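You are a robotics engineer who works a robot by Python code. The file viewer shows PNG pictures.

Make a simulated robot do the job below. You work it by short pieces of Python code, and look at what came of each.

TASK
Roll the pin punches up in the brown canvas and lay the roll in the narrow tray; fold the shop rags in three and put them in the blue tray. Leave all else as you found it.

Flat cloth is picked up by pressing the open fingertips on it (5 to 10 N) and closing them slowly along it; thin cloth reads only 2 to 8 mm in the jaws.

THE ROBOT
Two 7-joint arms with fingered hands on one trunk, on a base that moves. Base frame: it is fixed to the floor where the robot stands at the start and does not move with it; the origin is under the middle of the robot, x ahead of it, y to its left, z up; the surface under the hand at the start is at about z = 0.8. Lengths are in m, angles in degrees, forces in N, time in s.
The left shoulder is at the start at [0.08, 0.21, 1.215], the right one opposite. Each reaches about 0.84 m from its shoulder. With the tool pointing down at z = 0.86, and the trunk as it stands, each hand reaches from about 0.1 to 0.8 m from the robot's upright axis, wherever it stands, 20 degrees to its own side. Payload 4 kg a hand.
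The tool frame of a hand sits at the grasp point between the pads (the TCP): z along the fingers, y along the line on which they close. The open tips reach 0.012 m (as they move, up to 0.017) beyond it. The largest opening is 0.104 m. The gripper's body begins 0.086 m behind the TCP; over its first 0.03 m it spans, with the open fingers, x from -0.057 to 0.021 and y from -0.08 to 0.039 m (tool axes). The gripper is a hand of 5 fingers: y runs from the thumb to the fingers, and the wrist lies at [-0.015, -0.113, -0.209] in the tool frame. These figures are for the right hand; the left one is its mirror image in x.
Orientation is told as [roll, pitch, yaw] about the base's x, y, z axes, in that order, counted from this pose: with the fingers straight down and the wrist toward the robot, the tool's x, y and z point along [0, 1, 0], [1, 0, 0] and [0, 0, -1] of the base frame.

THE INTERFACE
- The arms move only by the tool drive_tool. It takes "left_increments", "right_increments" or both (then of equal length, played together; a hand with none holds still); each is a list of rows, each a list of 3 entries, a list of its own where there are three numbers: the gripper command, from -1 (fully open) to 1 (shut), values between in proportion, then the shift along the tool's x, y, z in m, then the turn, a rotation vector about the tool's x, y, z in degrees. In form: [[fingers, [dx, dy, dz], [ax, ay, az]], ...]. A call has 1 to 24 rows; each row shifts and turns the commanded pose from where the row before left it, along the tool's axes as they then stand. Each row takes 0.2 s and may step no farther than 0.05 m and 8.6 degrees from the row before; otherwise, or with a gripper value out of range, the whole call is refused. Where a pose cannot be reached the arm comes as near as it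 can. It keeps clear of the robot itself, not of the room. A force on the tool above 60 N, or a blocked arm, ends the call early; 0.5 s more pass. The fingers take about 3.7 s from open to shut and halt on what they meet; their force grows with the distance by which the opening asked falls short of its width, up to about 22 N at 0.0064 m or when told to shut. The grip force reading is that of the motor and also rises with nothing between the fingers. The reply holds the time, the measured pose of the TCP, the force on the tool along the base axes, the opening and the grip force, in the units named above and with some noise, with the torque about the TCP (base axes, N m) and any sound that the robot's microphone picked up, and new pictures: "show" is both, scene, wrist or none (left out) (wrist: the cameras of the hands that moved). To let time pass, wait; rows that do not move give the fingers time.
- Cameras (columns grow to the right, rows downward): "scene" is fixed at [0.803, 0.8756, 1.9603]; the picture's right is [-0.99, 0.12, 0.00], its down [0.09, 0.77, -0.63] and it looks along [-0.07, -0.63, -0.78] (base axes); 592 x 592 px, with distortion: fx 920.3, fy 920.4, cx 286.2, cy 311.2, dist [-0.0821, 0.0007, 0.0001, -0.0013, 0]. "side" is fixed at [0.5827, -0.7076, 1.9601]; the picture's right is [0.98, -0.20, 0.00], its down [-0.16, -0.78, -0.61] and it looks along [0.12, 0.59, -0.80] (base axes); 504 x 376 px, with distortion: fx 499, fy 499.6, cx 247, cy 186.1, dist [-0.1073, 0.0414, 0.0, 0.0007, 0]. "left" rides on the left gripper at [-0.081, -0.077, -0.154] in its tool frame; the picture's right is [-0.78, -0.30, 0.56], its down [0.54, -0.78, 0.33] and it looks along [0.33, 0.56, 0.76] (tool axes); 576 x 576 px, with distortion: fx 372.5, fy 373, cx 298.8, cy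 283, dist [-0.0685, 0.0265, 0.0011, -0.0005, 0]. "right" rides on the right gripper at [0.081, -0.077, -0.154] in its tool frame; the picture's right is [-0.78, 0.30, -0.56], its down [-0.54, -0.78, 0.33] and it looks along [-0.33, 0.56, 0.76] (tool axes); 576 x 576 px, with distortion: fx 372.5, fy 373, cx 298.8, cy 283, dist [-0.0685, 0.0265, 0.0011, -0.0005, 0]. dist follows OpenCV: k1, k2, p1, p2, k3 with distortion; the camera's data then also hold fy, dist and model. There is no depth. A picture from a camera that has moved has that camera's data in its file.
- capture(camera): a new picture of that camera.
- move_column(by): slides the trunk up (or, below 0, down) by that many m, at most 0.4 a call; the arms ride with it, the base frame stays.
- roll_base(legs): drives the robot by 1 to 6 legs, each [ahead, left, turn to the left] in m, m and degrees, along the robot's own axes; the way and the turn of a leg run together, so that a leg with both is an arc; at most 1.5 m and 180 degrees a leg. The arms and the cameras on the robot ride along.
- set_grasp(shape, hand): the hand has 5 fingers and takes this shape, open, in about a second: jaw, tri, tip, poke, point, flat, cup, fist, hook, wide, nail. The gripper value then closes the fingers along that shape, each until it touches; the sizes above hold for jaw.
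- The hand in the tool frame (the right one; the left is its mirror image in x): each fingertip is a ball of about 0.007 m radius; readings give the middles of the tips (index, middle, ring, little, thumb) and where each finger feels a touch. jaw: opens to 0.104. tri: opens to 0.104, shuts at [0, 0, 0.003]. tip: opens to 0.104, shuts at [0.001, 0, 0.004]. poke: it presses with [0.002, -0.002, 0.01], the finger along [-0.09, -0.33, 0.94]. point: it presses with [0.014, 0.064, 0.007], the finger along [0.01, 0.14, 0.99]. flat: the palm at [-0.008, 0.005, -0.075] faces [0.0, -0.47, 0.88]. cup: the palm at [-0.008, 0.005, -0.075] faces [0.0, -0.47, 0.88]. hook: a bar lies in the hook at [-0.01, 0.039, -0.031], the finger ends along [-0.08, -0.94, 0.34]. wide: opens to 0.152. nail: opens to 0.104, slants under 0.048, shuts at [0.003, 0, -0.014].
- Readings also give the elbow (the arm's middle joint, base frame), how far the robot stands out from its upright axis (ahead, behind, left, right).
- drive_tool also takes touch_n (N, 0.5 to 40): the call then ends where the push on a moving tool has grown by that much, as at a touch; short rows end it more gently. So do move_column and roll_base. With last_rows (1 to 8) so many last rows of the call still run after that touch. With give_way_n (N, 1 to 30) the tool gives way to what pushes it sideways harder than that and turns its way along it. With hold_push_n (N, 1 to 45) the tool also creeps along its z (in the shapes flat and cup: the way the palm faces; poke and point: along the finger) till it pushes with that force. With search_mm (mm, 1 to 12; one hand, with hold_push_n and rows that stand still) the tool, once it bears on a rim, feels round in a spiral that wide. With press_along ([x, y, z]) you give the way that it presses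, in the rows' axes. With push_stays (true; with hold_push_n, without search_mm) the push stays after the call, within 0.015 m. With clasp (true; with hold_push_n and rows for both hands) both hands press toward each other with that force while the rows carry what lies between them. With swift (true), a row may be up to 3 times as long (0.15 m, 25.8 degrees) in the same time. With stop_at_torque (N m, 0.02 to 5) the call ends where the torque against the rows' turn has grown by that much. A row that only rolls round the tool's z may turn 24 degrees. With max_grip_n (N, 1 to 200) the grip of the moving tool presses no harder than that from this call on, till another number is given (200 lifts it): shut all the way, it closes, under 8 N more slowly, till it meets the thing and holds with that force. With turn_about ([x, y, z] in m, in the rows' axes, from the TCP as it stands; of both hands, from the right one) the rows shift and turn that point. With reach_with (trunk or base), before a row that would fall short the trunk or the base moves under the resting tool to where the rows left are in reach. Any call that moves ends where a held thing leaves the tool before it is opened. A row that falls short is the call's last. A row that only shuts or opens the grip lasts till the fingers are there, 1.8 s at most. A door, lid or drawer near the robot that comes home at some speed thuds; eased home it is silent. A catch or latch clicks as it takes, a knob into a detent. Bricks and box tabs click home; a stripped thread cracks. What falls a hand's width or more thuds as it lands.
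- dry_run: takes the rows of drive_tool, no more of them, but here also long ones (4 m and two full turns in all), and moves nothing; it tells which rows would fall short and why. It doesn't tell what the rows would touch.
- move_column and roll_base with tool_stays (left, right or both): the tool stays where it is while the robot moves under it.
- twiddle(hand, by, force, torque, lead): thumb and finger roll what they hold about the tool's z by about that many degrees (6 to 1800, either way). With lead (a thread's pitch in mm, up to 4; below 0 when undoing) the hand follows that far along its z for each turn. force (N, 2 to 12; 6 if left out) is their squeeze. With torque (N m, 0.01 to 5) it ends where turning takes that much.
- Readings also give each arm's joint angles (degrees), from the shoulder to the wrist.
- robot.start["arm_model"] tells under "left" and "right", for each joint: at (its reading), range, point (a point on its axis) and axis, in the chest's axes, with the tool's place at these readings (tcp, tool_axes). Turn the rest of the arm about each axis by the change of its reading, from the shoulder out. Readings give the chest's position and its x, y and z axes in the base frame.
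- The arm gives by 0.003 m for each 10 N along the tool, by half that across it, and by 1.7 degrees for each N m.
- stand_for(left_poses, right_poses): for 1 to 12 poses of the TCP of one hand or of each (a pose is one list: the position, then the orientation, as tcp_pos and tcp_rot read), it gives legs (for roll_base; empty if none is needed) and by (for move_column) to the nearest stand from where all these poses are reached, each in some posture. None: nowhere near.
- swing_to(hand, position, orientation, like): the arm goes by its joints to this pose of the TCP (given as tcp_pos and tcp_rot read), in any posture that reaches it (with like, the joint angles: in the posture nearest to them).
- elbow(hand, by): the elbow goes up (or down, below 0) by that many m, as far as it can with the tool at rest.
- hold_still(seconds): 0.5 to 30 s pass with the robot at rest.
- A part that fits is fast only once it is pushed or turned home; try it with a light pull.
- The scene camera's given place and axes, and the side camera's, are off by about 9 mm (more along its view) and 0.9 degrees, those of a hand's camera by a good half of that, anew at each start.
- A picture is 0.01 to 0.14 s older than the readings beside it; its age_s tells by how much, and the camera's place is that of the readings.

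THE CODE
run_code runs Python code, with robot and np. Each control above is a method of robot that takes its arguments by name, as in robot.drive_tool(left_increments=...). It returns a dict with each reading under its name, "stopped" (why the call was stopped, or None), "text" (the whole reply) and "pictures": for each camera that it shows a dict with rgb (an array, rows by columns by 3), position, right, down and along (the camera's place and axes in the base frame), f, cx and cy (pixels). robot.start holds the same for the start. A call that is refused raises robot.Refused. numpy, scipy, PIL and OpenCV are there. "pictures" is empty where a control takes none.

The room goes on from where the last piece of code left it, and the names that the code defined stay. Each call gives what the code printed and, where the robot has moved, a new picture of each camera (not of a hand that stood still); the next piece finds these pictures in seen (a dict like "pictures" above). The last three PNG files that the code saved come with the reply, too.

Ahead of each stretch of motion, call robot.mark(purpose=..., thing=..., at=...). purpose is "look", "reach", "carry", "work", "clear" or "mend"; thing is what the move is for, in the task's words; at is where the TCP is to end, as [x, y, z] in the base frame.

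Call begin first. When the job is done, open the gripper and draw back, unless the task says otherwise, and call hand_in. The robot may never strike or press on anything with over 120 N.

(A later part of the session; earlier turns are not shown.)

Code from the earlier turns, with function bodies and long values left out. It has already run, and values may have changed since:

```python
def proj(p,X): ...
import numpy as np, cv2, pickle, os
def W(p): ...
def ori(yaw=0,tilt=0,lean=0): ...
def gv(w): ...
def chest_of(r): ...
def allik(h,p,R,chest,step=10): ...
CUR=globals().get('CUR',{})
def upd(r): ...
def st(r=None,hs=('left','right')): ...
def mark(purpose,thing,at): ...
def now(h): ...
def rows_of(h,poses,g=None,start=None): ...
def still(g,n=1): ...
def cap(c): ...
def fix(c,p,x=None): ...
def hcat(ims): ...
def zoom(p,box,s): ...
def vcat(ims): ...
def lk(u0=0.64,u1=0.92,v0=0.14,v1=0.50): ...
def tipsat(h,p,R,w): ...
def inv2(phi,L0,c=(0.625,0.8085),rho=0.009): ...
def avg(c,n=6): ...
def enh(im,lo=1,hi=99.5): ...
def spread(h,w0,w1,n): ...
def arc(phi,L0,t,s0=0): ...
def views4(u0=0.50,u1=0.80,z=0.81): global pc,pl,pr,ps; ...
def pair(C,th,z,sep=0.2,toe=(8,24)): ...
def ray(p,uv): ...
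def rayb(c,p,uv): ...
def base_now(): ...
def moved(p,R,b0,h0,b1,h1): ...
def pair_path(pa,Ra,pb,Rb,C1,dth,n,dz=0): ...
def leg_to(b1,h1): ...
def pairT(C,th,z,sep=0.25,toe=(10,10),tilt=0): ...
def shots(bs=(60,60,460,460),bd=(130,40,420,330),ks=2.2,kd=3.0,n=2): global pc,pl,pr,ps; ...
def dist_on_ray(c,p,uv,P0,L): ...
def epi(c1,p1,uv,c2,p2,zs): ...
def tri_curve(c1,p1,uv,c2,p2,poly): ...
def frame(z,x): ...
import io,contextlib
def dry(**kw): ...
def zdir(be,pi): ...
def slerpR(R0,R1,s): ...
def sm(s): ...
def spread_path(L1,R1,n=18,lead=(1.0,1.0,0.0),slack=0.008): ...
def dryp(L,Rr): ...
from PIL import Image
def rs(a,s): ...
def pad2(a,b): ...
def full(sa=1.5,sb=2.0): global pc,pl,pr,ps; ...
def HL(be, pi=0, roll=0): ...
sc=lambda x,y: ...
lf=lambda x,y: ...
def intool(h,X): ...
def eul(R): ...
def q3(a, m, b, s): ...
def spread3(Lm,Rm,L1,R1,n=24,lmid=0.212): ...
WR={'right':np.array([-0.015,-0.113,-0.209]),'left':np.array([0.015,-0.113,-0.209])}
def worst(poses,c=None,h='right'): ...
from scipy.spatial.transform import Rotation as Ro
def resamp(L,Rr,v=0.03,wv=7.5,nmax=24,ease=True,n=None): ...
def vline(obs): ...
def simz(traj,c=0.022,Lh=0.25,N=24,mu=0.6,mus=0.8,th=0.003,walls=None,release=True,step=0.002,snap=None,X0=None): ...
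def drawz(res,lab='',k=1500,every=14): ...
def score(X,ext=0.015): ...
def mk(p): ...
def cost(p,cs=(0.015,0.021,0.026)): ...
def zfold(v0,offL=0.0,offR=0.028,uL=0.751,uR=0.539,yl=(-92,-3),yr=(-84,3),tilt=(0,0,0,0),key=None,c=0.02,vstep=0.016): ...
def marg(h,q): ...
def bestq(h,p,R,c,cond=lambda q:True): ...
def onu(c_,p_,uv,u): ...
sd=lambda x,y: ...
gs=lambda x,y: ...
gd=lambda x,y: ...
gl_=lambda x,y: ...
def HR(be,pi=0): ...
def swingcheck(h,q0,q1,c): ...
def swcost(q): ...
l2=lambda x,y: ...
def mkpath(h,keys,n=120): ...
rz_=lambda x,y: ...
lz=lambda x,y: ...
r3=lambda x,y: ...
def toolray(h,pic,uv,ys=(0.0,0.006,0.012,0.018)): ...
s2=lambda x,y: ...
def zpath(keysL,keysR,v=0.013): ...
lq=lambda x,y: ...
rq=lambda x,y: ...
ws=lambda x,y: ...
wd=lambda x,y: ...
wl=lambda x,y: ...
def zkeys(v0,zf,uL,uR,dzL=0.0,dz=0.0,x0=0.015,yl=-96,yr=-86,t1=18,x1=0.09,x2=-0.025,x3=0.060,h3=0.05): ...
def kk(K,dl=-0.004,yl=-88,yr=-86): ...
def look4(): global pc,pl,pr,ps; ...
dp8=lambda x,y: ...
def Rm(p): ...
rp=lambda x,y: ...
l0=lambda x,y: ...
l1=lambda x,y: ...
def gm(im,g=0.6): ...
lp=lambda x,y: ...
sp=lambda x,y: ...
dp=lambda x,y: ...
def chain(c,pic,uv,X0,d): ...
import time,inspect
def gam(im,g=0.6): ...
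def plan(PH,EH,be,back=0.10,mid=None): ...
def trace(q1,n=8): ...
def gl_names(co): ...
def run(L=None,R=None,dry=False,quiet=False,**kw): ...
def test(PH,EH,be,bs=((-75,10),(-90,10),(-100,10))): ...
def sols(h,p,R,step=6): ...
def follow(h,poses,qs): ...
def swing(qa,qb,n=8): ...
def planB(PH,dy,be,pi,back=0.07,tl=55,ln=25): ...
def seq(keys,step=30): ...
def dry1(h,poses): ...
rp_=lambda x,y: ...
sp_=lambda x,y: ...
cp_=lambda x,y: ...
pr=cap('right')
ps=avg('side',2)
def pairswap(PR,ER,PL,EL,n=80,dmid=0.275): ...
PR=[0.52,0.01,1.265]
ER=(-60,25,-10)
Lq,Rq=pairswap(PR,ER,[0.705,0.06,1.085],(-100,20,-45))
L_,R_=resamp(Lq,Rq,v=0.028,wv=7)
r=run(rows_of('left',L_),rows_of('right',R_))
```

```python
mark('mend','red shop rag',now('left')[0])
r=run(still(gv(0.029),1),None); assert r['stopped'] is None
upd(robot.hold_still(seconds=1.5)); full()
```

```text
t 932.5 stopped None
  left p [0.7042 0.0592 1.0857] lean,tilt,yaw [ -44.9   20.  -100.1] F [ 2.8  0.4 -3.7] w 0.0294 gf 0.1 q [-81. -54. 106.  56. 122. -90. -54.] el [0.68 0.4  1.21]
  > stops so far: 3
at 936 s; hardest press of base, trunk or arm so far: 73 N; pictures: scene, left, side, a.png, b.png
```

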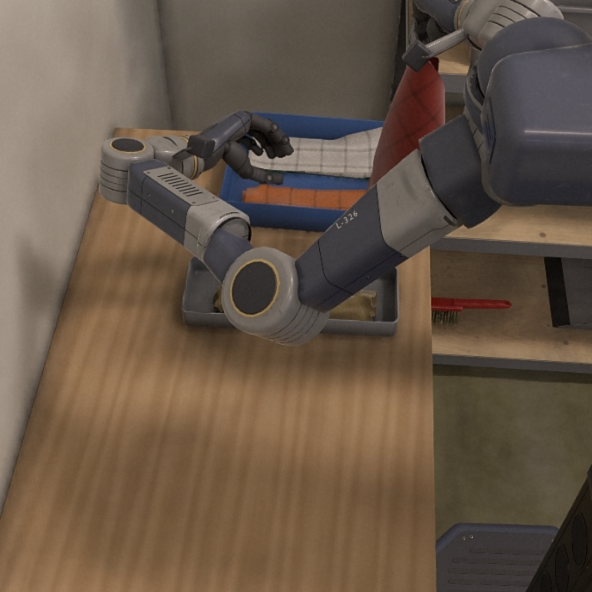

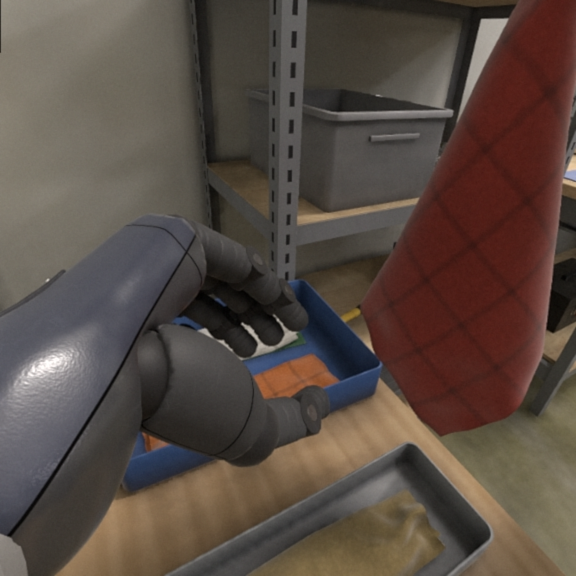

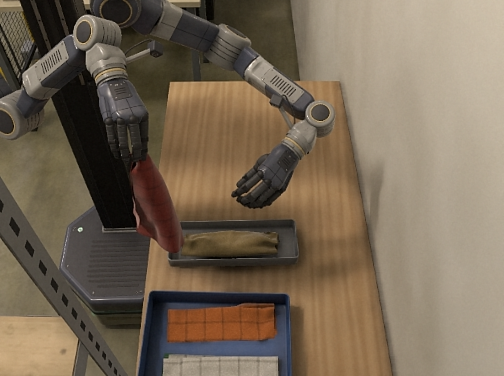

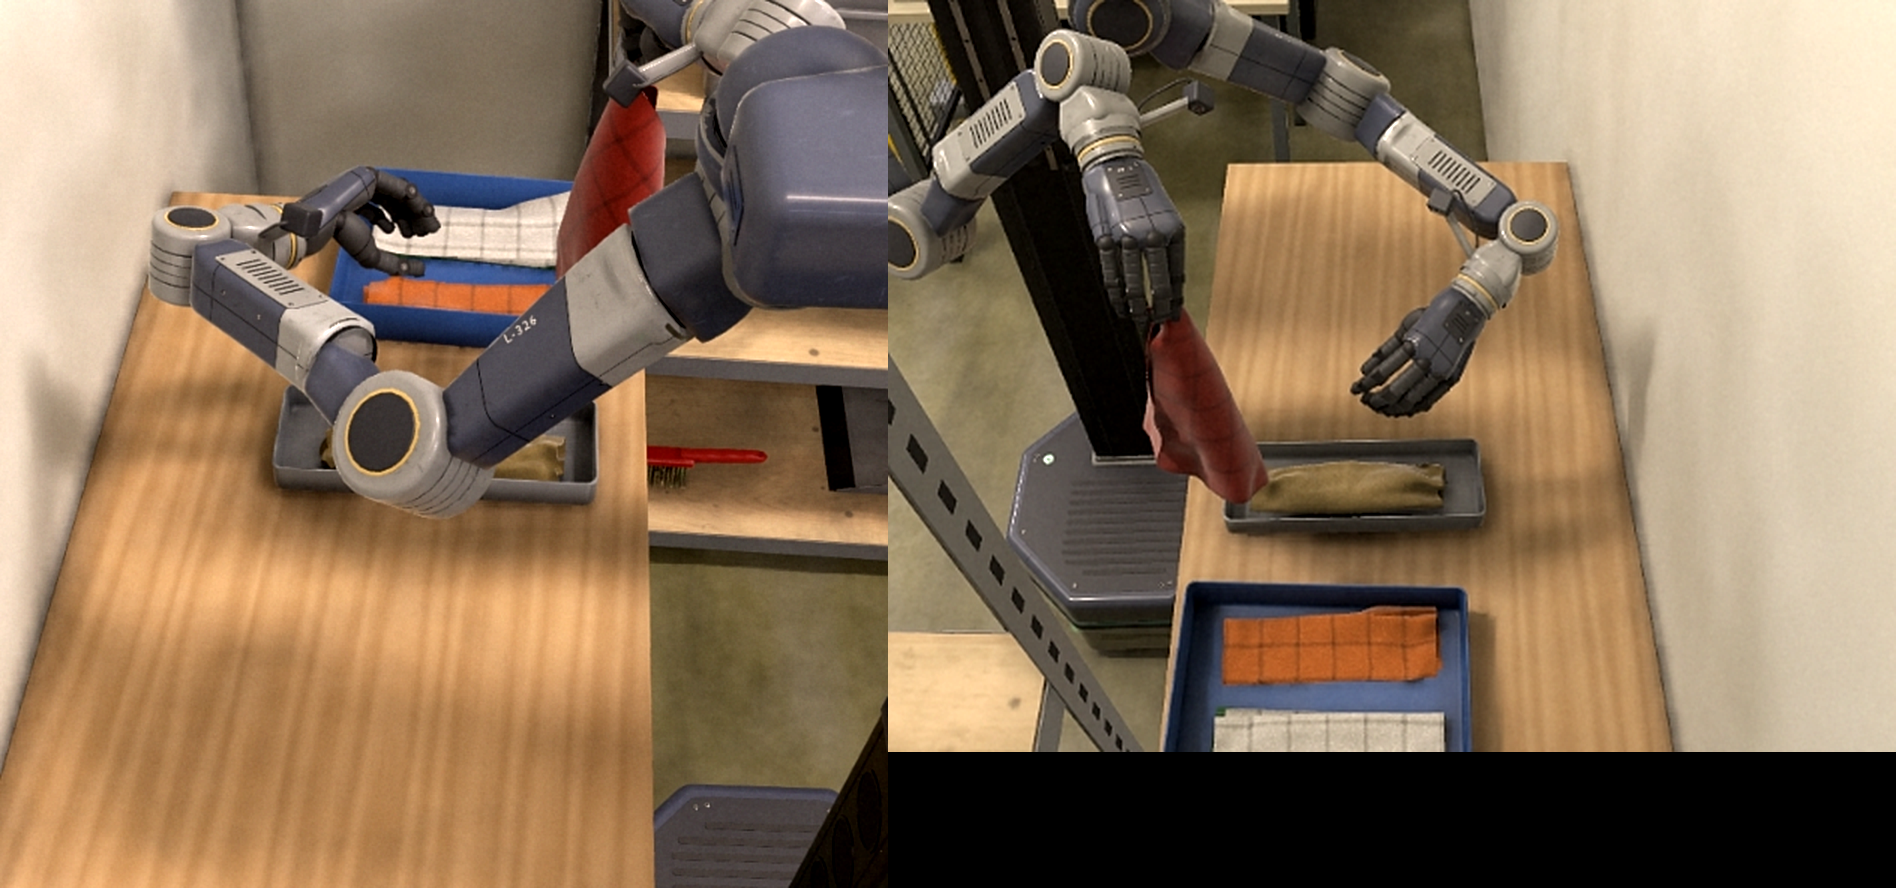

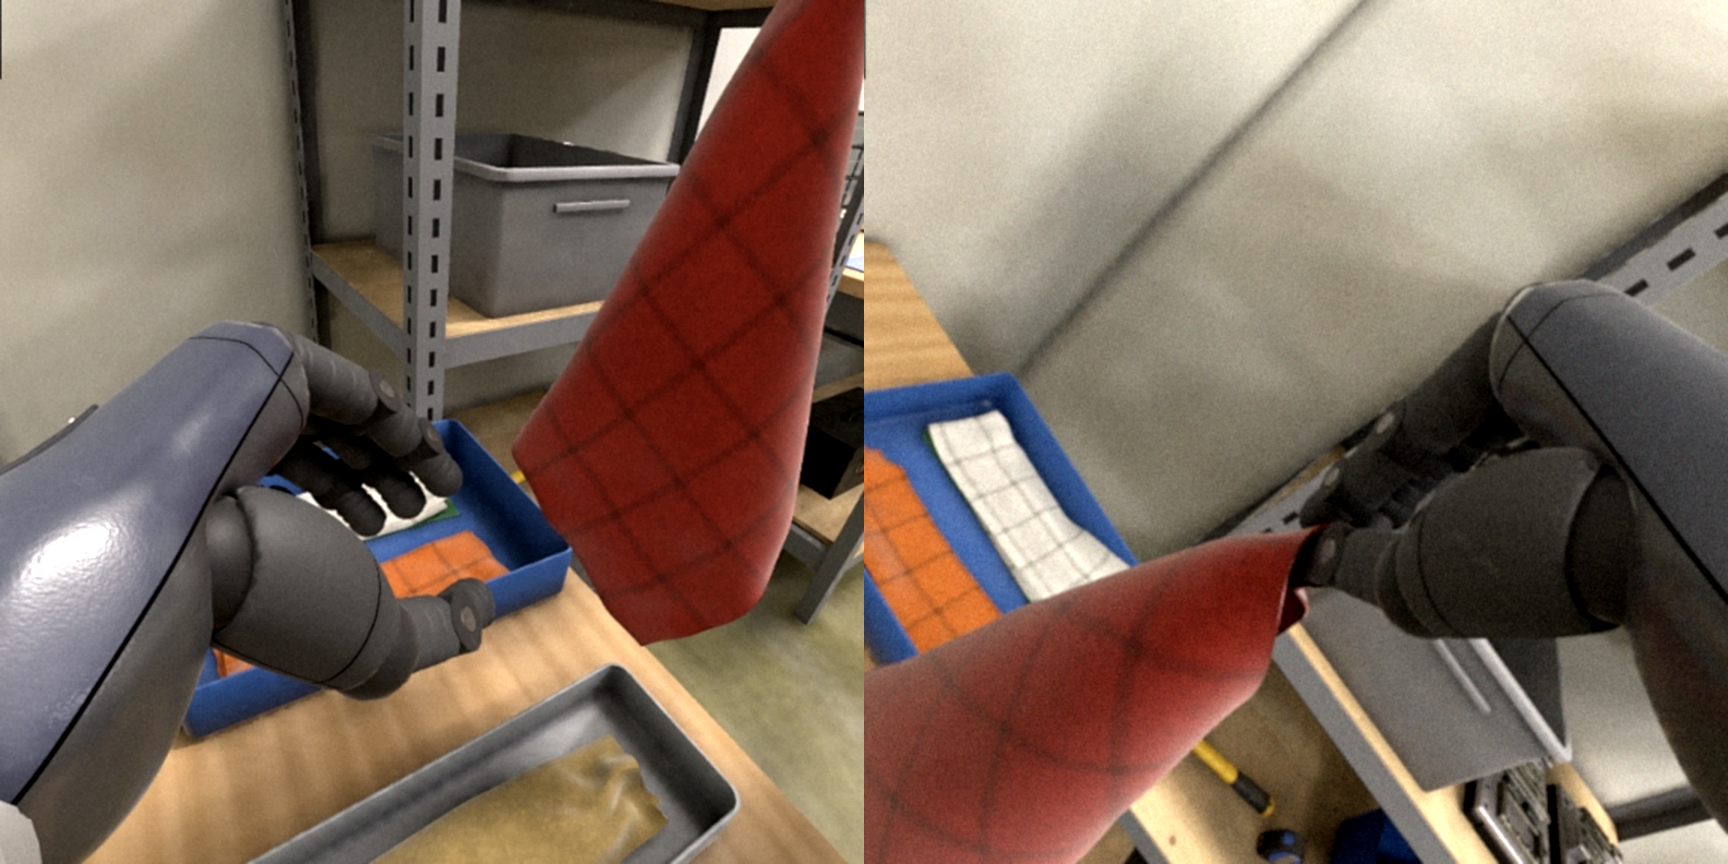

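```python
ps=avg('side',4); pl=avg('left',2); pr=avg('right',2)
hcat([gam(enh(zoom(ps,(115,145,200,260),9)),0.8),gam(enh(zoom(pl,(340,0,576,460),2.25)),0.8)]).save('a.png')
gam(enh(zoom(pr,(0,320,340,576),3.5)),0.7).save('b.png')
```

```text
at 938 s; hardest press of base, trunk or arm so far: 73 N; pictures: a.png, b.png
```

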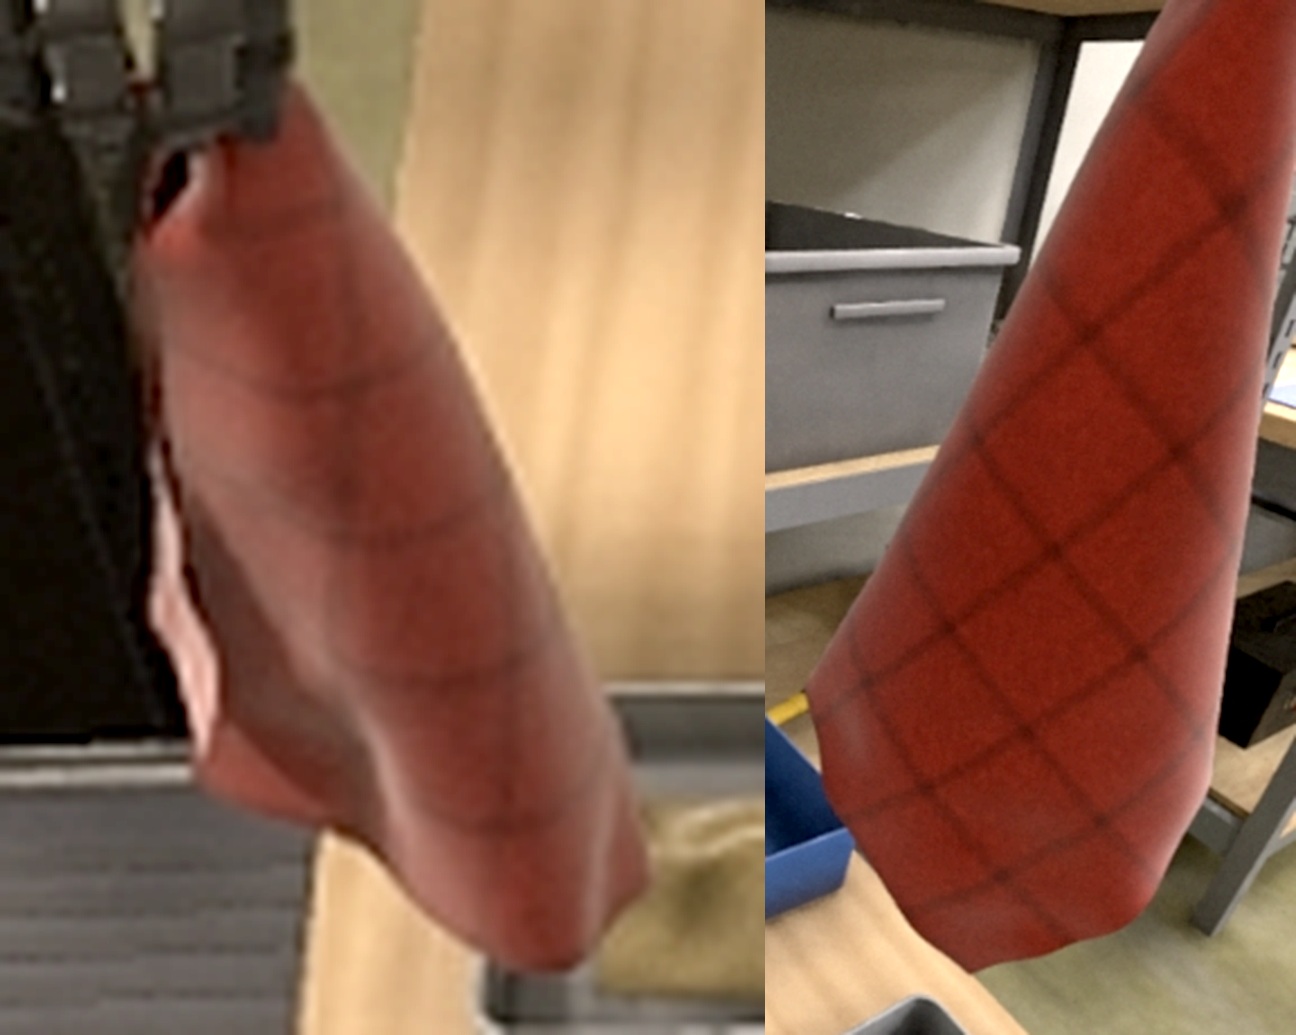

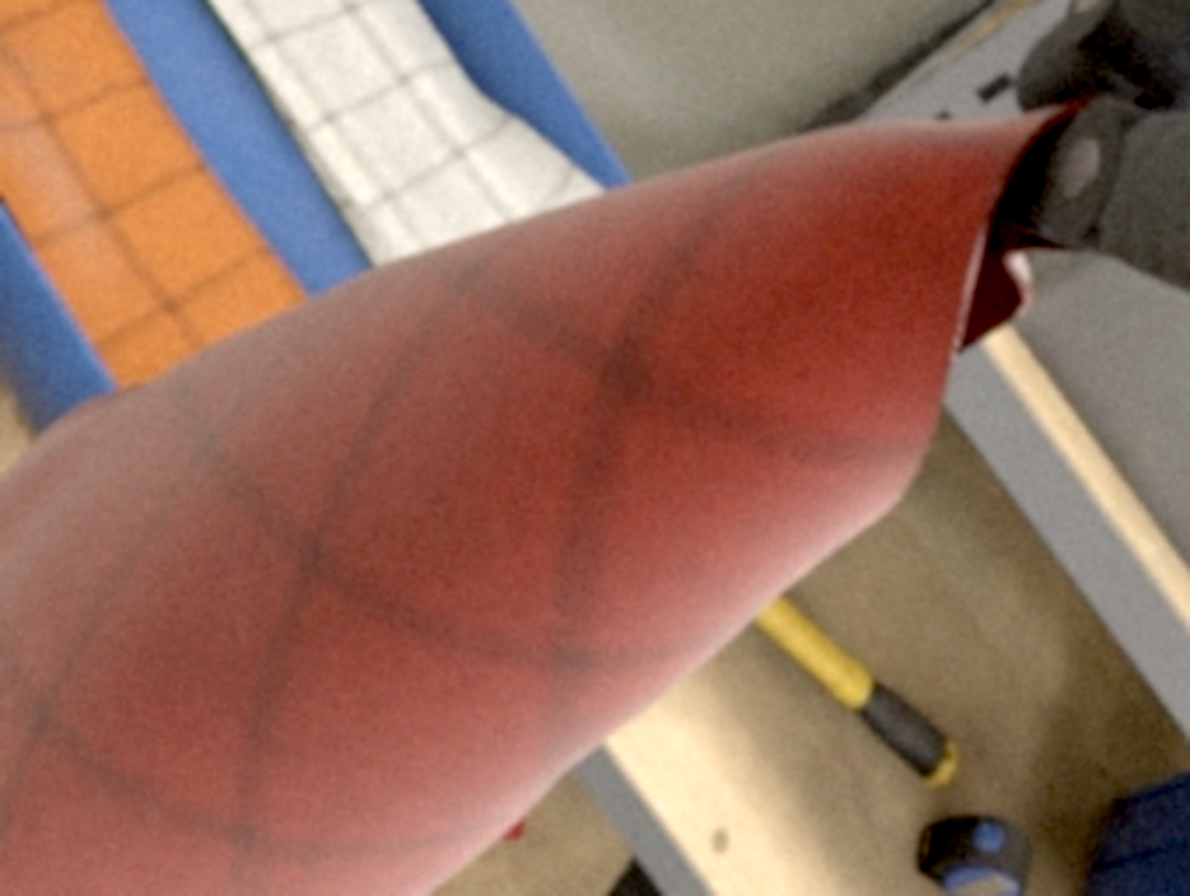

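```python
def diag(R):
    d=(R[:,0]+R[:,2])/2**.5; return round(np.degrees(np.arctan2(d[1],d[0]))),round(np.hypot(d[0],d[1]),2)
print(diag(now('right')[1]))
c=chest_of(CUR)
for P_,E_ in [([0.52,0.02,1.265],(35,-20,-15)),([0.50,0.05,1.265],(35,-20,-15)),([0.50,0.05,1.265],(20,-25,-20)),([0.50,0.05,1.265],(50,0,-15)),([0.50,0.05,1.265],(60,10,-10)),([0.50,0.05,1.265],(70,20,-10)),([0.46,0.08,1.265],(50,-10,-20)),([0.50,0.05,1.265],(0,-30,-25))]:
    Rp=mkpath('right',[(P_,E_)],n=14)
    print(P_,E_,diag(ori(*E_)),'m',round(bestq('right',np.array(P_),ori(*E_),c)[0]),'wrist',(P_+ori(*E_)@WR['right']).round(2),dry1('right',Rp)[:200])
```

```text
(-1, np.float64(0.67))
[0.52, 0.02, 1.265] (35, -20, -15) (156, np.float64(0.58)) m 28 wrist [0.47 0.03 1.5 ] right hand would fall short: row 4, 5, 6, 7, 8, 9, 10, 11, 12, 13, 14 (row 4: joint 5, 7 at its end (1 is at the shoulder); short by 0.001 m and 7.0 degrees; another posture of the arm reaches the las
[0.5, 0.05, 1.265] (35, -20, -15) (156, np.float64(0.58)) m 28 wrist [0.45 0.06 1.5 ] right hand would fall short: row 4, 5, 6, 7, 8, 9, 10, 11, 12, 13, 14 (row 4: joint 5, 7 at its end (1 is at the shoulder); short by 0.003 m and 7.0 degrees; another posture of the arm reaches the las
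[0.5, 0.05, 1.265] (20, -25, -20) (152, np.float64(0.57)) m 27 wrist [0.46 0.1  1.5 ] right hand would fall short: row 4, 5, 6, 7, 8, 9, 10, 11, 12, 13, 14 (row 4: joint 5, 7 at its end (1 is at the shoulder); short by 0.002 m and 4.0 degrees; another posture of the arm reaches the las
[0.5, 0.05, 1.265] (50, 0, -15) (140, np.float64(0.5)) m 34 wrist [ 0.4  -0.01  1.47] right hand would fall short: row 3, 4, 5, 6, 7, 8, 9, 10, 11, 12, 13, 14 (row 3: joint 5, 7 at its end (1 is at the shoulder); short by 0.001 m and 3.0 degrees; another posture of the arm reaches the 
[0.5, 0.05, 1.265] (60, 10, -10) (136, np.float64(0.59)) m 29 wrist [ 0.41 -0.07  1.45] right hand would fall short: row 3, 4, 5, 6, 7, 8, 9, 10, 11, 12, 13, 14 (row 3: joint 5, 7 at its end (1 is at the shoulder); short by 0.002 m and 5.0 degrees; another posture of the arm reaches the 
[0.5, 0.05, 1.265] (70, 20, -10) (134, np.float64(0.64)) m 10 wrist [ 0.42 -0.11  1.42] right hand would fall short: row 3, 4, 5, 6, 7, 8, 9, 10, 11, 12, 13, 14 (row 3: joint 5, 7 at its end (1 is at the shoulder); short by 0.002 m and 7.0 degrees; another posture of the arm reaches the 
[0.46, 0.08, 1.265] (50, -10, -20) (160, np.float64(0.45)) m 33 wrist [0.37 0.06 1.48] right hand would fall short: row 3, 4, 5, 6, 7, 8, 9, 10, 11, 12, 13, 14 (row 3: joint 5, 7 at its end (1 is at the shoulder); short by 0.002 m and 3.0 degrees; another posture of the arm reaches the 
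[0.5, 0.05, 1.265] (0, -30, -25) (144, np.float64(0.58)) m 23 wrist [0.5  0.12 1.49] right hand would fall short: row 5, 6, 7, 8, 9, 10, 11, 12, 13, 14 (row 5: joint 5, 7 at its end (1 is at the shoulder); short by 0.002 m and 4.0 degrees; another posture of the arm reaches the last p
at 938 s; hardest press of base, trunk or arm so far: 73 N; pictures: scene, side
```

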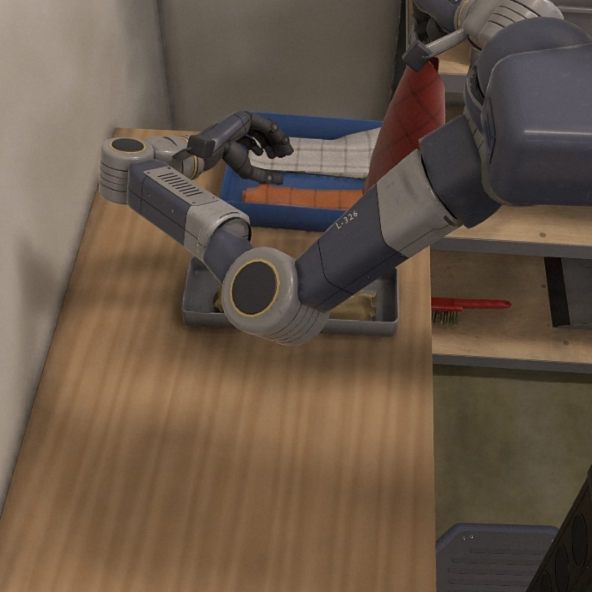

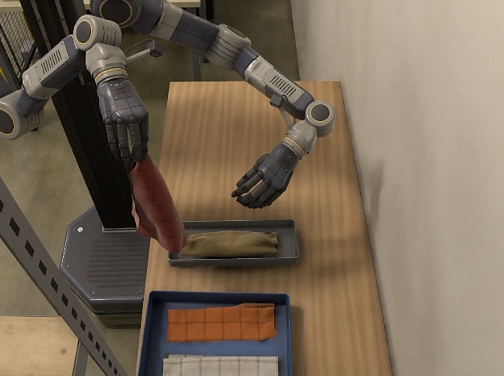

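```python
print(CUR['trunk travel left (down, up)'])
def fam(h,p,R,step=15,mmin=-25):
    for s in allik(h,np.array(p),R,chest_of(CUR),step=step):
        if s[0]>mmin and s[1][1]>0: print('  ',round(s[0]),s[1].round(),s[2].round(2))
print('now'); fam('right',*now('right'))
print('target'); fam('right',[0.50,0.05,1.265],ori(45,-5,-15))
```

```text
[-0.766, 0.074]
now
   3 [-104.   74.   66.   78.  -84.  -48.    7.] [0.3  0.43 1.3 ]
   3 [-104.  111.  114.   78.   12.   17. -133.] [0.29 0.43 1.51]
   5 [-99. 119. 128.  78. 150. -18.  78.] [0.28 0.39 1.55]
   5 [ -99.  119.  128.   78.  -30.   18. -102.] [0.28 0.39 1.55]
   7 [ -38.  117. -125.   78.   60.  -70.   97.] [0.18 0.12 1.54]
   7 [ -38.  117. -125.   78. -120.   70.  -83.] [0.18 0.12 1.54]
   15 [ -33.  109. -112.   78.   49.  -78.   92.] [0.17 0.09 1.5 ]
   15 [ -33.  109. -112.   78. -131.   78.  -88.] [0.17 0.09 1.5 ]
   24 [-31. 100. -99.  78.  39. -84.  85.] [0.17 0.07 1.45]
   23 [ -31.  100.  -99.   78. -141.   84.  -95.] [0.17 0.07 1.45]
   25 [-30.  91. -87.  78.  28. -90.  77.] [0.17 0.07 1.39]
   12 [ -30.   91.  -87.   78. -152.   90. -103.] [0.17 0.07 1.39]
   22 [-31.  81. -76.  78.  16. -93.  68.] [0.17 0.08 1.34]
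   20 [-35.  72. -63.  78.   3. -95.  59.] [0.18 0.09 1.29]
   21 [-40.  65. -50.  78.  -9. -94.  49.] [0.19 0.13 1.25]
   23 [-48.  58. -34.  78. -21. -92.  40.] [0.21 0.17 1.22]
   5 [ -48.   58.  -34.   78.  159.   92. -140.] [0.21 0.17 1.22]
   28 [-59.  54. -17.  78. -33. -87.  32.] [0.23 0.21 1.2 ]
   17 [ -59.   54.  -17.   78.  147.   87. -148.] [0.23 0.21 1.2 ]
   33 [-70.  53.   2.  78. -44. -82.  24.] [0.24 0.26 1.19]
   16 [ -70.   53.    2.   78.  136.   82. -156.] [0.24 0.26 1.19]
   25 [-82.  55.  20.  78. -54. -74.  18.] [0.26 0.31 1.2 ]
   10 [ -82.   55.   20.   78.  126.   74. -162.] [0.26 0.31 1.2 ]
   15 [-92.  59.  37.  78. -64. -66.  13.] [0.28 0.36 1.22]
   5 [ -92.   59.   37.   78.  116.   66. -167.] [0.28 0.36 1.22]
   8 [-99.  66.  53.  78. -74. -58.   9.] [0.29 0.4  1.26]
   1 [ -99.   66.   53.   78.  106.   58. -171.] [0.29 0.4  1.26]
target
   5 [ -73.   84.   57.   58.  -29. -110. -104.] [0.32 0.27 1.35]
   5 [-73.  84.  57.  58. 151. 110.  76.] [0.32 0.27 1.35]
   9 [ -76.   91.   71.   58.  -44. -106. -110.] [0.33 0.29 1.39]
   9 [-76.  91.  71.  58. 136. 106.  70.] [0.33 0.29 1.39]
   15 [ -78.   98.   84.   58.  -58. -100. -115.] [0.32 0.3  1.43]
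   15 [-78.  98.  84.  58. 122. 100.  65.] [0.32 0.3  1.43]
   19 [ -78.  105.   97.   58.  -72.  -94. -118.] [0.32 0.3  1.47]
   19 [-78. 105.  97.  58. 108.  94.  62.] [0.32 0.3  1.47]
   12 [ -76.  112.  110.   58.  -85.  -87. -119.] [0.3  0.29 1.51]
   12 [-76. 112. 110.  58.  95.  87.  61.] [0.3  0.29 1.51]
   5 [ -72.  119.  125.   58.  -98.  -79. -119.] [0.28 0.28 1.55]
   5 [-72. 119. 125.  58.  82.  79.  61.] [0.28 0.28 1.55]
   4 [ -25.  120. -129.   58.  -15.   56.   97.] [0.13 0.1  1.55]
   10 [ -21.  114. -114.   58.  148.  -59.  -75.] [0.11 0.08 1.52]
   10 [ -21.  114. -114.   58.  -32.   59.  105.] [0.11 0.08 1.52]
   17 [ -19.  107. -100.   58.  132.  -64.  -69.] [0.11 0.06 1.48]
   17 [ -19.  107. -100.   58.  -48.   64.  111.] [0.11 0.06 1.48]
   24 [-19. 100. -86.  58. 117. -70. -64.] [0.11 0.05 1.44]
   24 [-19. 100. -86.  58. -63.  70. 116.] [0.11 0.05 1.44]
   31 [-20.  93. -73.  58. 103. -76. -62.] [0.12 0.05 1.4 ]
   31 [-20.  93. -73.  58. -77.  76. 118.] [0.12 0.05 1.4 ]
   31 [-23.  86. -60.  58.  90. -84. -61.] [0.13 0.05 1.36]
   31 [-23.  86. -60.  58. -90.  84. 119.] [0.13 0.05 1.36]
   24 [-27.  80. -47.  58.  77. -91. -62.] [0.15 0.07 1.33]
   24 [ -27.   80.  -47.   58. -103.   91.  118.] [0.15 0.07 1.33]
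   17 [-33.  75. -32.  58.  63. -98. -64.] [0.18 0.09 1.3 ]
   17 [ -33.   75.  -32.   58. -117.   98.  116.] [0.18 0.09 1.3 ]
   11 [ -40.   72.  -17.   58.   50. -104.  -68.] [0.21 0.12 1.28]
   11 [ -40.   72.  -17.   58. -130.  104.  112.] [0.21 0.12 1.28]
   6 [ -47.   71.   -2.   58.   35. -109.  -74.] [0.24 0.15 1.27]
   6 [ -47.   71.   -2.   58. -145.  109.  106.] [0.24 0.15 1.27]
   3 [ -55.   72.   14.   58.   19. -112.  -81.] [0.26 0.18 1.28]
   3 [ -55.   72.   14.   58. -161.  112.   99.] [0.26 0.18 1.28]
   1 [ -62.   74.   29.   58.    3. -114.  -89.] [0.29 0.22 1.29]
   2 [ -68.   79.   43.   58.  -13. -113.  -96.] [0.31 0.24 1.32]
at 938 s; hardest press of base, trunk or arm so far: 73 N; pictures: none, as the robot has not moved
```

```python
def two(PR,ER,be,pi=10,back=0.08,n=12,show=True):
    PR=np.array(PR); Rp=mkpath('right',[(PR,ER)],n=n)
    k=PR+np.array([0.0,0.03,-0.245]); Rg=HL(be,pi); pg=k-Rg@np.array([0.019,0.004,-0.013]); pL=pg-Rg[:,2]*back
    pa,Ra=now('left'); mid=np.array([0.62,0.10,1.06])
    Lp=[(q3(pa,0.5*mid+0.25*(pa+pL),pL,(i+1)/n),slerpR(Ra,Rg,(i+1)/n)) for i in range(n)]
    return dryp(Lp+[(pg,Rg)],Rp+[Rp[-1]])
def short(t): 
    import re
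    return ' | '.join(re.findall(r'(\w+ hand)[^(]*\((row \d+: [^;]*;[^;]*)',t) and [a[0][:1]+' '+a[1][:70] for a in re.findall(r'(\w+ hand)[^(]*\((row \d+: [^;]*;[^;]*)',t)] or [t[:80]])
for P_ in ([0.42,-0.10,1.265],[0.34,-0.12,1.265]):
  for E_ in ((-95,40,-35),(-115,30,-30),(-135,10,-20),(-150,0,-10),(-120,50,-10)):
    print(P_,E_,diag(ori(*E_))[0],'R:',short(dry1('right',mkpath('right',[(P_,E_)],n=12))))
```

```text
[0.42, -0.1, 1.265] (-95, 40, -35) -80 R: OK
[0.42, -0.1, 1.265] (-115, 30, -30) -87 R: r row 11: joint 4 at its end (1 is at the shoulder); short by 0.007 m an
[0.42, -0.1, 1.265] (-135, 10, -20) -65 R: r row 10: joint 4 at its end (1 is at the shoulder); short by 0.011 m an
[0.42, -0.1, 1.265] (-150, 0, -10) -60 R: r row 9: joint 4 at its end (1 is at the shoulder); short by 0.005 m and
[0.42, -0.1, 1.265] (-120, 50, -10) -78 R: OK
[0.34, -0.12, 1.265] (-95, 40, -35) -80 R: OK
[0.34, -0.12, 1.265] (-115, 30, -30) -87 R: OK
[0.34, -0.12, 1.265] (-135, 10, -20) -65 R: OK
[0.34, -0.12, 1.265] (-150, 0, -10) -60 R: OK
[0.34, -0.12, 1.265] (-120, 50, -10) -78 R: OK
at 938 s; hardest press of base, trunk or arm so far: 73 N; pictures: scene, side
```

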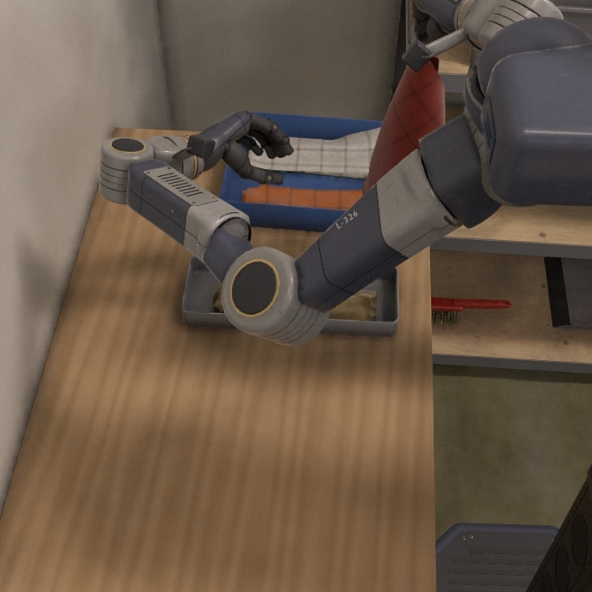

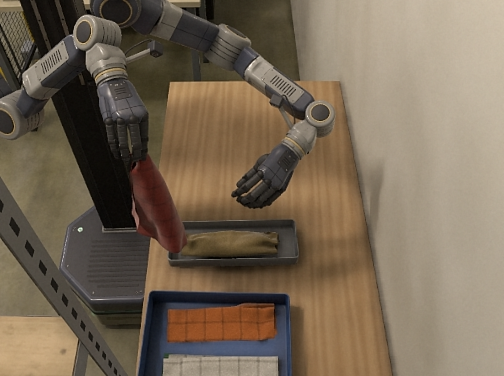

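```python
for P_ in ([0.34,-0.08,1.265],[0.28,-0.10,1.265],[0.40,-0.02,1.265]):
  for keys in ([(-150,10,-20)],[(-150,0,-10),(-180,-5,-10)],[(-150,0,-10),(-210,-15,-5)],[(-150,0,-10),(-240,-20,0)],[(-150,0,-10),(-230,-20,5),(-280,-20,10)]):
    Rp=mkpath('right',[(P_,e) for e in keys],n=20)
    print(P_,keys[-1],'R:',short(dry1('right',Rp)))
for P_ in ([0.34,-0.08,1.265],[0.40,-0.02,1.265],[0.40,-0.12,1.265]):
  for be in (-130,-110,-90,-70):
    print(P_,be,short(two(P_,(-135,10,-20),be)))
```

```text
[0.34, -0.08, 1.265] (-150, 10, -20) R: r row 18: joint 6 at its end (1 is at the shoulder); short by 0.003 m an
[0.34, -0.08, 1.265] (-180, -5, -10) R: r row 18: the arm would meet the robot's body; short by 0.0 m and 6.0 de
[0.34, -0.08, 1.265] (-210, -15, -5) R: r row 15: the arm would meet the robot's body; short by 0.0 m and 8.0 de
[0.34, -0.08, 1.265] (-240, -20, 0) R: r row 12: the arm would meet the robot's body; short by 0.0 m and 5.0 de
[0.34, -0.08, 1.265] (-280, -20, 10) R: r row 10: the arm would meet the robot's body; short by 0.0 m and 4.0 de
[0.28, -0.1, 1.265] (-150, 10, -20) R: OK
[0.28, -0.1, 1.265] (-180, -5, -10) R: r row 20: the arm would meet the robot's body; short by 0.0 m and 5.0 de
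[0.28, -0.1, 1.265] (-210, -15, -5) R: r row 17: the arm would meet the robot's body; short by 0.0 m and 6.0 de
[0.28, -0.1, 1.265] (-240, -20, 0) R: r row 14: the arm would meet the robot's body; short by 0.0 m and 6.0 de
[0.28, -0.1, 1.265] (-280, -20, 10) R: r row 16: the arm would meet the robot's body; short by 0.0 m and 5.0 de
[0.4, -0.02, 1.265] (-150, 10, -20) R: r row 16: joint 6 at its end (1 is at the shoulder); short by 0.005 m an
[0.4, -0.02, 1.265] (-180, -5, -10) R: r row 16: the arm would meet the robot's body; short by 0.0 m and 6.0 de
[0.4, -0.02, 1.265] (-210, -15, -5) R: r row 13: the arm would meet the robot's body; short by 0.0 m and 8.0 de
[0.4, -0.02, 1.265] (-240, -20, 0) R: r row 11: the arm would meet the robot's body; short by 0.0 m and 10.0 d
[0.4, -0.02, 1.265] (-280, -20, 10) R: r row 9: the arm would meet the robot's body; short by 0.0 m and 10.0 de
[0.34, -0.08, 1.265] -130 OK
[0.34, -0.08, 1.265] -110 l row 11: the arm would meet the robot's body; short by 0.042 m and 7.0 
[0.34, -0.08, 1.265] -90 l row 8: the arm would meet the robot's body; short by 0.012 m and 3.0 d
[0.34, -0.08, 1.265] -70 l row 7: the arm would meet the robot's body; short by 0.008 m and 2.0 d
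[0.4, -0.02, 1.265] -130 r row 12: joint 6 at its end (1 is at the shoulder); short by 0.003 m an
[0.4, -0.02, 1.265] -110 l row 11: the arm would meet the robot's body; short by 0.03 m and 7.0 d | r row 12: joint 6 at its end (1 is at the shoulder); short by 0.003 m an
[0.4, -0.02, 1.265] -90 l row 9: the arm would meet the robot's body; short by 0.031 m and 8.0 d | r row 12: joint 6 at its end (1 is at the shoulder); short by 0.003 m an
[0.4, -0.02, 1.265] -70 l row 8: the arm would meet the robot's body; short by 0.031 m and 10.0  | r row 12: joint 6 at its end (1 is at the shoulder); short by 0.003 m an
[0.4, -0.12, 1.265] -130 r row 10: joint 4 at its end (1 is at the shoulder); short by 0.012 m an
[0.4, -0.12, 1.265] -110 l row 11: the arm would meet the robot's body; short by 0.024 m and 5.0  | r row 10: joint 4 at its end (1 is at the shoulder); short by 0.012 m an
[0.4, -0.12, 1.265] -90 l row 9: the arm would meet the robot's body; short by 0.011 m and 3.0 d | r row 10: joint 4 at its end (1 is at the shoulder); short by 0.012 m an
[0.4, -0.12, 1.265] -70 l row 8: the arm would meet the robot's body; short by 0.025 m and 7.0 d | r row 10: joint 4 at its end (1 is at the shoulder); short by 0.012 m an
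at 938 s; hardest press of base, trunk or arm so far: 73 N; pictures: scene, side
```

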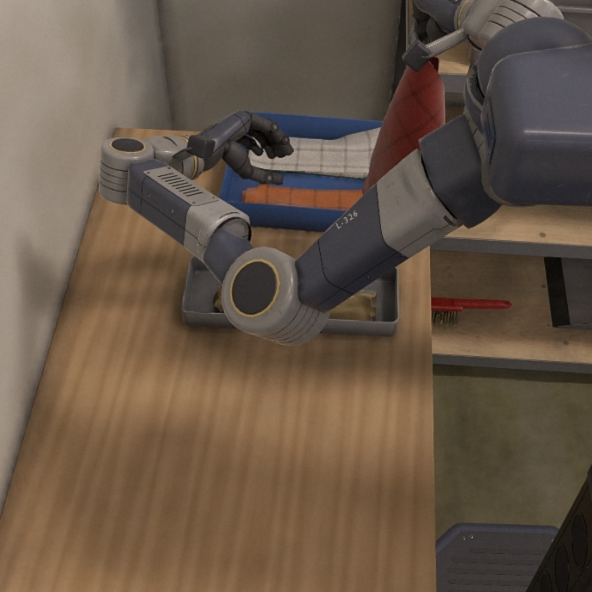

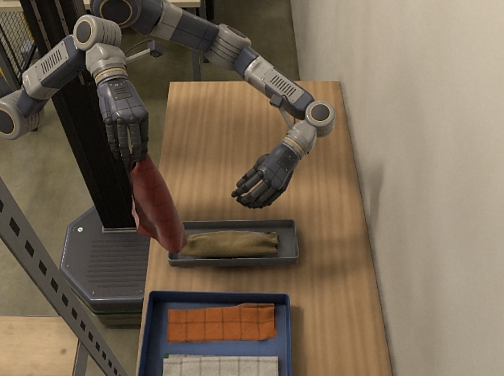

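```python
import scipy.sparse as spx
class Cloth:
    def __init__(s,N=13,L=0.267,cb=0.021,ks=400.,ksh=60.,dt=0.01):
        s.N=N; s.h=h=L/(N-1); s.dt=dt; I,J=np.meshgrid(range(N),range(N),indexing='ij'); s.uv=np.c_[I.ravel(),J.ravel()]*h; n=N*N; id_=lambda i,j:i*N+j
        w=np.ones(N); w[0]=w[-1]=.5; s.m=np.outer(w,w).ravel()*h*h   # unit area density, g=9.81
        E=[];Kk=[]
        for i in range(N):
            for j in range(N):
                if i<N-1: E.append((id_(i,j),id_(i+1,j))); Kk.append(ks*w[j])
                if j<N-1: E.append((id_(i,j),id_(i,j+1))); Kk.append(ks*w[i])
                if i<N-1 and j<N-1: E+= [(id_(i,j),id_(i+1,j+1)),(id_(i+1,j),id_(i,j+1))]; Kk+=[ksh,ksh]
        s.E=np.array(E); s.k=np.array(Kk); s.l=np.linalg.norm(s.uv[s.E[:,0]]-s.uv[s.E[:,1]],axis=1); ne=len(E)
        s.D=spx.csr_matrix((np.r_[np.ones(ne),-np.ones(ne)],(np.r_[range(ne),range(ne)],np.r_[s.E[:,0],s.E[:,1]])),shape=(ne,n))
        Bm=9.81*cb**3/h**2; Q=np.zeros((n,n))
        def add(ix,c_,wt): c_=np.array(c_,float); Q[np.ix_(ix,ix)]+=wt*np.outer(c_,c_)
        for i in range(N):
            for j in range(N):
                if 0<i<N-1: add([id_(i-1,j),id_(i,j),id_(i+1,j)],[1,-2,1],Bm*w[j])
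                if 0<j<N-1: add([id_(i,j-1),id_(i,j),id_(i,j+1)],[1,-2,1],Bm*w[i])
                if i<N-1 and j<N-1: add([id_(i,j),id_(i+1,j),id_(i,j+1),id_(i+1,j+1)],[1,-1,-1,1],2*Bm)
        s.A0=(s.D.T@spx.diags(s.k)@s.D).toarray()+Q+np.diag(s.m/dt**2); s.DTk=(s.D.T@spx.diags(s.k)).tocsr()
        s.far=np.linalg.norm(s.uv[:,None]-s.uv[None],axis=2)>2.1*h; s.pins={}; s.V=np.zeros((n,3)); s.refac(); s.floor=None; s.balls=[]
    def refac(s):
        s.pi=np.concatenate([v[0] for v in s.pins.values()]).astype(int) if s.pins else np.array([],int); A=s.A0.copy(); A[s.pi,s.pi]+=2000; s.Ai=np.linalg.inv(A)
    def grab(s,name,ci,cj,idxdir,mirror=1):
        # corner (ci,cj); idxdir 0: edge along i is on the index side, 1: edge along j
        N=s.N; si=1 if ci==0 else -1; sj=1 if cj==0 else -1; ix=[];loc=[]
        for a,b in ((0,0),(1,0),(0,1),(1,1)):
            ix.append((ci+si*a)*N+cj+sj*b); A_,B_=(a,b) if idxdir==0 else (b,a)
            loc.append([mirror*(-0.017+A_*s.h),0,-0.012+B_*s.h])
        s.pins[name]=(np.array(ix),np.array(loc)); s.refac()
    def drop(s,name): del s.pins[name]; s.refac()
    def step(s,poses,it=12,damp=0.97):
        from scipy.spatial import cKDTree
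        X0=s.X; Y=X0+s.V*s.dt*damp+np.array([0,0,-9.81])*s.dt**2; rc=0.8*s.h
        pr_=cKDTree(Y).query_pairs(rc,output_type='ndarray'); Fc=np.zeros_like(Y)
        if len(pr_):
            pr_=pr_[s.far[pr_[:,0],pr_[:,1]]]; d=Y[pr_[:,0]]-Y[pr_[:,1]]; l=np.linalg.norm(d,axis=1,keepdims=True)+1e-9; f_=d/l*(rc-l)*0.12
            np.add.at(Fc,pr_[:,0],f_); np.add.at(Fc,pr_[:,1],-f_); Y=Y+Fc
        b0=(s.m/s.dt**2)[:,None]*Y
        for nm,(ix,loc) in s.pins.items(): p,R=poses[nm]; b0[ix]+=2000*(p+loc@R.T)
        X=Y.copy(); Xp=X; om=1
        for k_ in range(it):
            d=s.D@X; d*=(s.l/np.sqrt((d*d).sum(1)))[:,None]; Xn=s.Ai@(b0+s.DTk@d)
            om=1 if k_<2 else (2/(2-0.98) if k_==2 else 4/(4-0.98*om)); Xn=om*(Xn-Xp)+Xp if k_>=2 else Xn
            Xp=X; X=Xn
        s.V=(X-X0)/s.dt; s.X=X
    def move(s,f,T):
        n=int(T/s.dt)
        for i in range(n): s.step(f((i+1)/n))
    def G(s): return s.X.reshape(s.N,s.N,3)
from PIL import ImageDraw
def section(cl,apex,ds=(0.08,0.16,0.23),size=300,lab=''):
    # horizontal cuts seen from above (u right, v up); blue = end of the edge along i, red = end of the edge along j
    from scipy.interpolate import RegularGridInterpolator as RI
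    g=np.linspace(0,0.267,cl.N); F=RI((g,g),cl.G()); im=Image.new('RGB',(size,size),'white'); d=ImageDraw.Draw(im); ci,cj=apex; c0=cl.G()[ci,cj]; k_=size/0.26
    d.line([(size/2,0),(size/2,size)],fill='#ddd'); d.line([(0,size/2),(size,size/2)],fill='#ddd'); hs=[]
    for r,col in zip((0.09,0.18,0.266),('#bbb','#777','#000')):
        t=np.linspace(0,np.pi/2,40); a=r*np.cos(t); b=r*np.sin(t); P_=F(np.c_[a if ci==0 else 0.267-a,b if cj==0 else 0.267-b])-c0
        q=[(size/2+x*k_,size/2-y*k_) for x,y,_ in P_]; d.line(q,fill=col,width=2)
        d.ellipse([q[0][0]-4,q[0][1]-4,q[0][0]+4,q[0][1]+4],fill='blue'); d.ellipse([q[-1][0]-4,q[-1][1]-4,q[-1][0]+4,q[-1][1]+4],fill='red')
    hs=[round(np.degrees(np.arctan2(*(P_[a]-P_[b])[1::-1]))) for a,b in ((0,3),(-1,-4))]
    d.text((3,3),lab+' h='+str(hs),fill='black'); return im
cl=Cloth(); pR_,RR_=now('right')
# start: folded along the diagonal, as it was between the two hands
dg=np.array([0.72,0.19,-0.67]); dg/=np.linalg.norm(dg); dn=np.array([0,0,-1.])-dg*(-dg[2]); dn/=np.linalg.norm(dn); sd_=np.cross(dg,dn)
a=(cl.uv[:,0]+cl.uv[:,1])/2**.5; b=(cl.uv[:,0]-cl.uv[:,1])/2**.5
sgn=np.sign(sd_[1]); cl.X=pR_-0.02*dg+a[:,None]*dg+np.abs(b)[:,None]*dn*0.95+(sgn*b*0.25)[:,None]*sd_
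cl.grab('R',0,0,0); t0=time.time(); cl.move(lambda s:{'R':(pR_,RR_)},3.0); print(time.time()-t0, np.abs(cl.V).max(), (cl.G()[[12,0,12],[0,12,12]]).round(3))
section(cl,(0,0),size=500).save('a.png')
```

```text
0.21181774139404297 0.004294473009738842 [[ 0.434 -0.017  1.063]
 [ 0.45  -0.02   1.026]
 [ 0.569  0.055  0.912]]
at 938 s; hardest press of base, trunk or arm so far: 73 N; pictures: a.png
```

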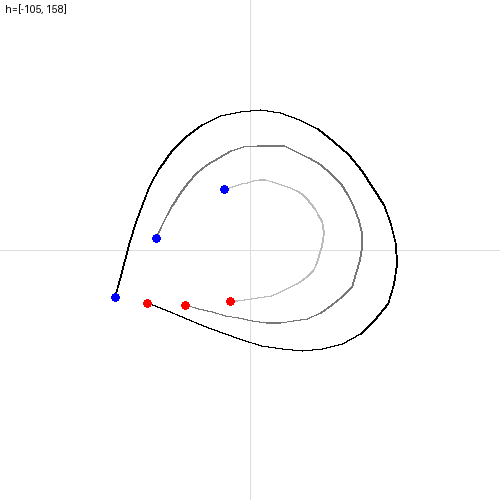

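```python
import copy
def mkcloth(cb,ksh=60.,N=13):
    cl=Cloth(N=N,cb=cb,ksh=ksh); a=(cl.uv[:,0]+cl.uv[:,1])/2**.5; b=(cl.uv[:,0]-cl.uv[:,1])/2**.5
    cl.X=pR_-0.02*dg+a[:,None]*dg+np.abs(b)[:,None]*dn*0.95+(sgn*b*0.25)[:,None]*sd_
    cl.grab('R',0,0,0); cl.move(lambda s:{'R':(pR_,RR_)},4.0); return cl
def overlay(cl,cam,pic,box,z):
    im=gam(enh(zoom(pic,box,z)),0.8).convert('RGB'); d=ImageDraw.Draw(im); P_=proj(fix(cam,pic),np.array([W(x) for x in cl.X])).reshape(cl.N,cl.N,2); P_=(P_-box[:2])*z
    for i in range(0,cl.N,2):
        e=i in (0,cl.N-1)
        d.line([tuple(x) for x in P_[i]],fill=('yellow' if i==0 else 'cyan') if e else 'white',width=2 if e else 1); d.line([tuple(x) for x in P_[:,i]],fill=('blue' if i==0 else 'cyan') if e else 'white',width=2 if e else 1)
    return im
ims=[];ims2=[];ims3=[]
for cb,ksh in ((0.018,60),(0.014,60),(0.016,5),(0.012,5)):
    cl=mkcloth(cb,ksh); ims.append(overlay(cl,'left',pl,(340,0,576,460),1.9)); ims2.append(overlay(cl,'side',ps,(105,145,205,260),4.5)); ims3.append(section(cl,(0,0),size=448,lab=str((cb,ksh))))
hcat(ims).save('a.png'); vcat([hcat(ims2),hcat(ims3)]).save('b.png')
```

```text
at 938 s; hardest press of base, trunk or arm so far: 73 N; pictures: a.png, b.png
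```

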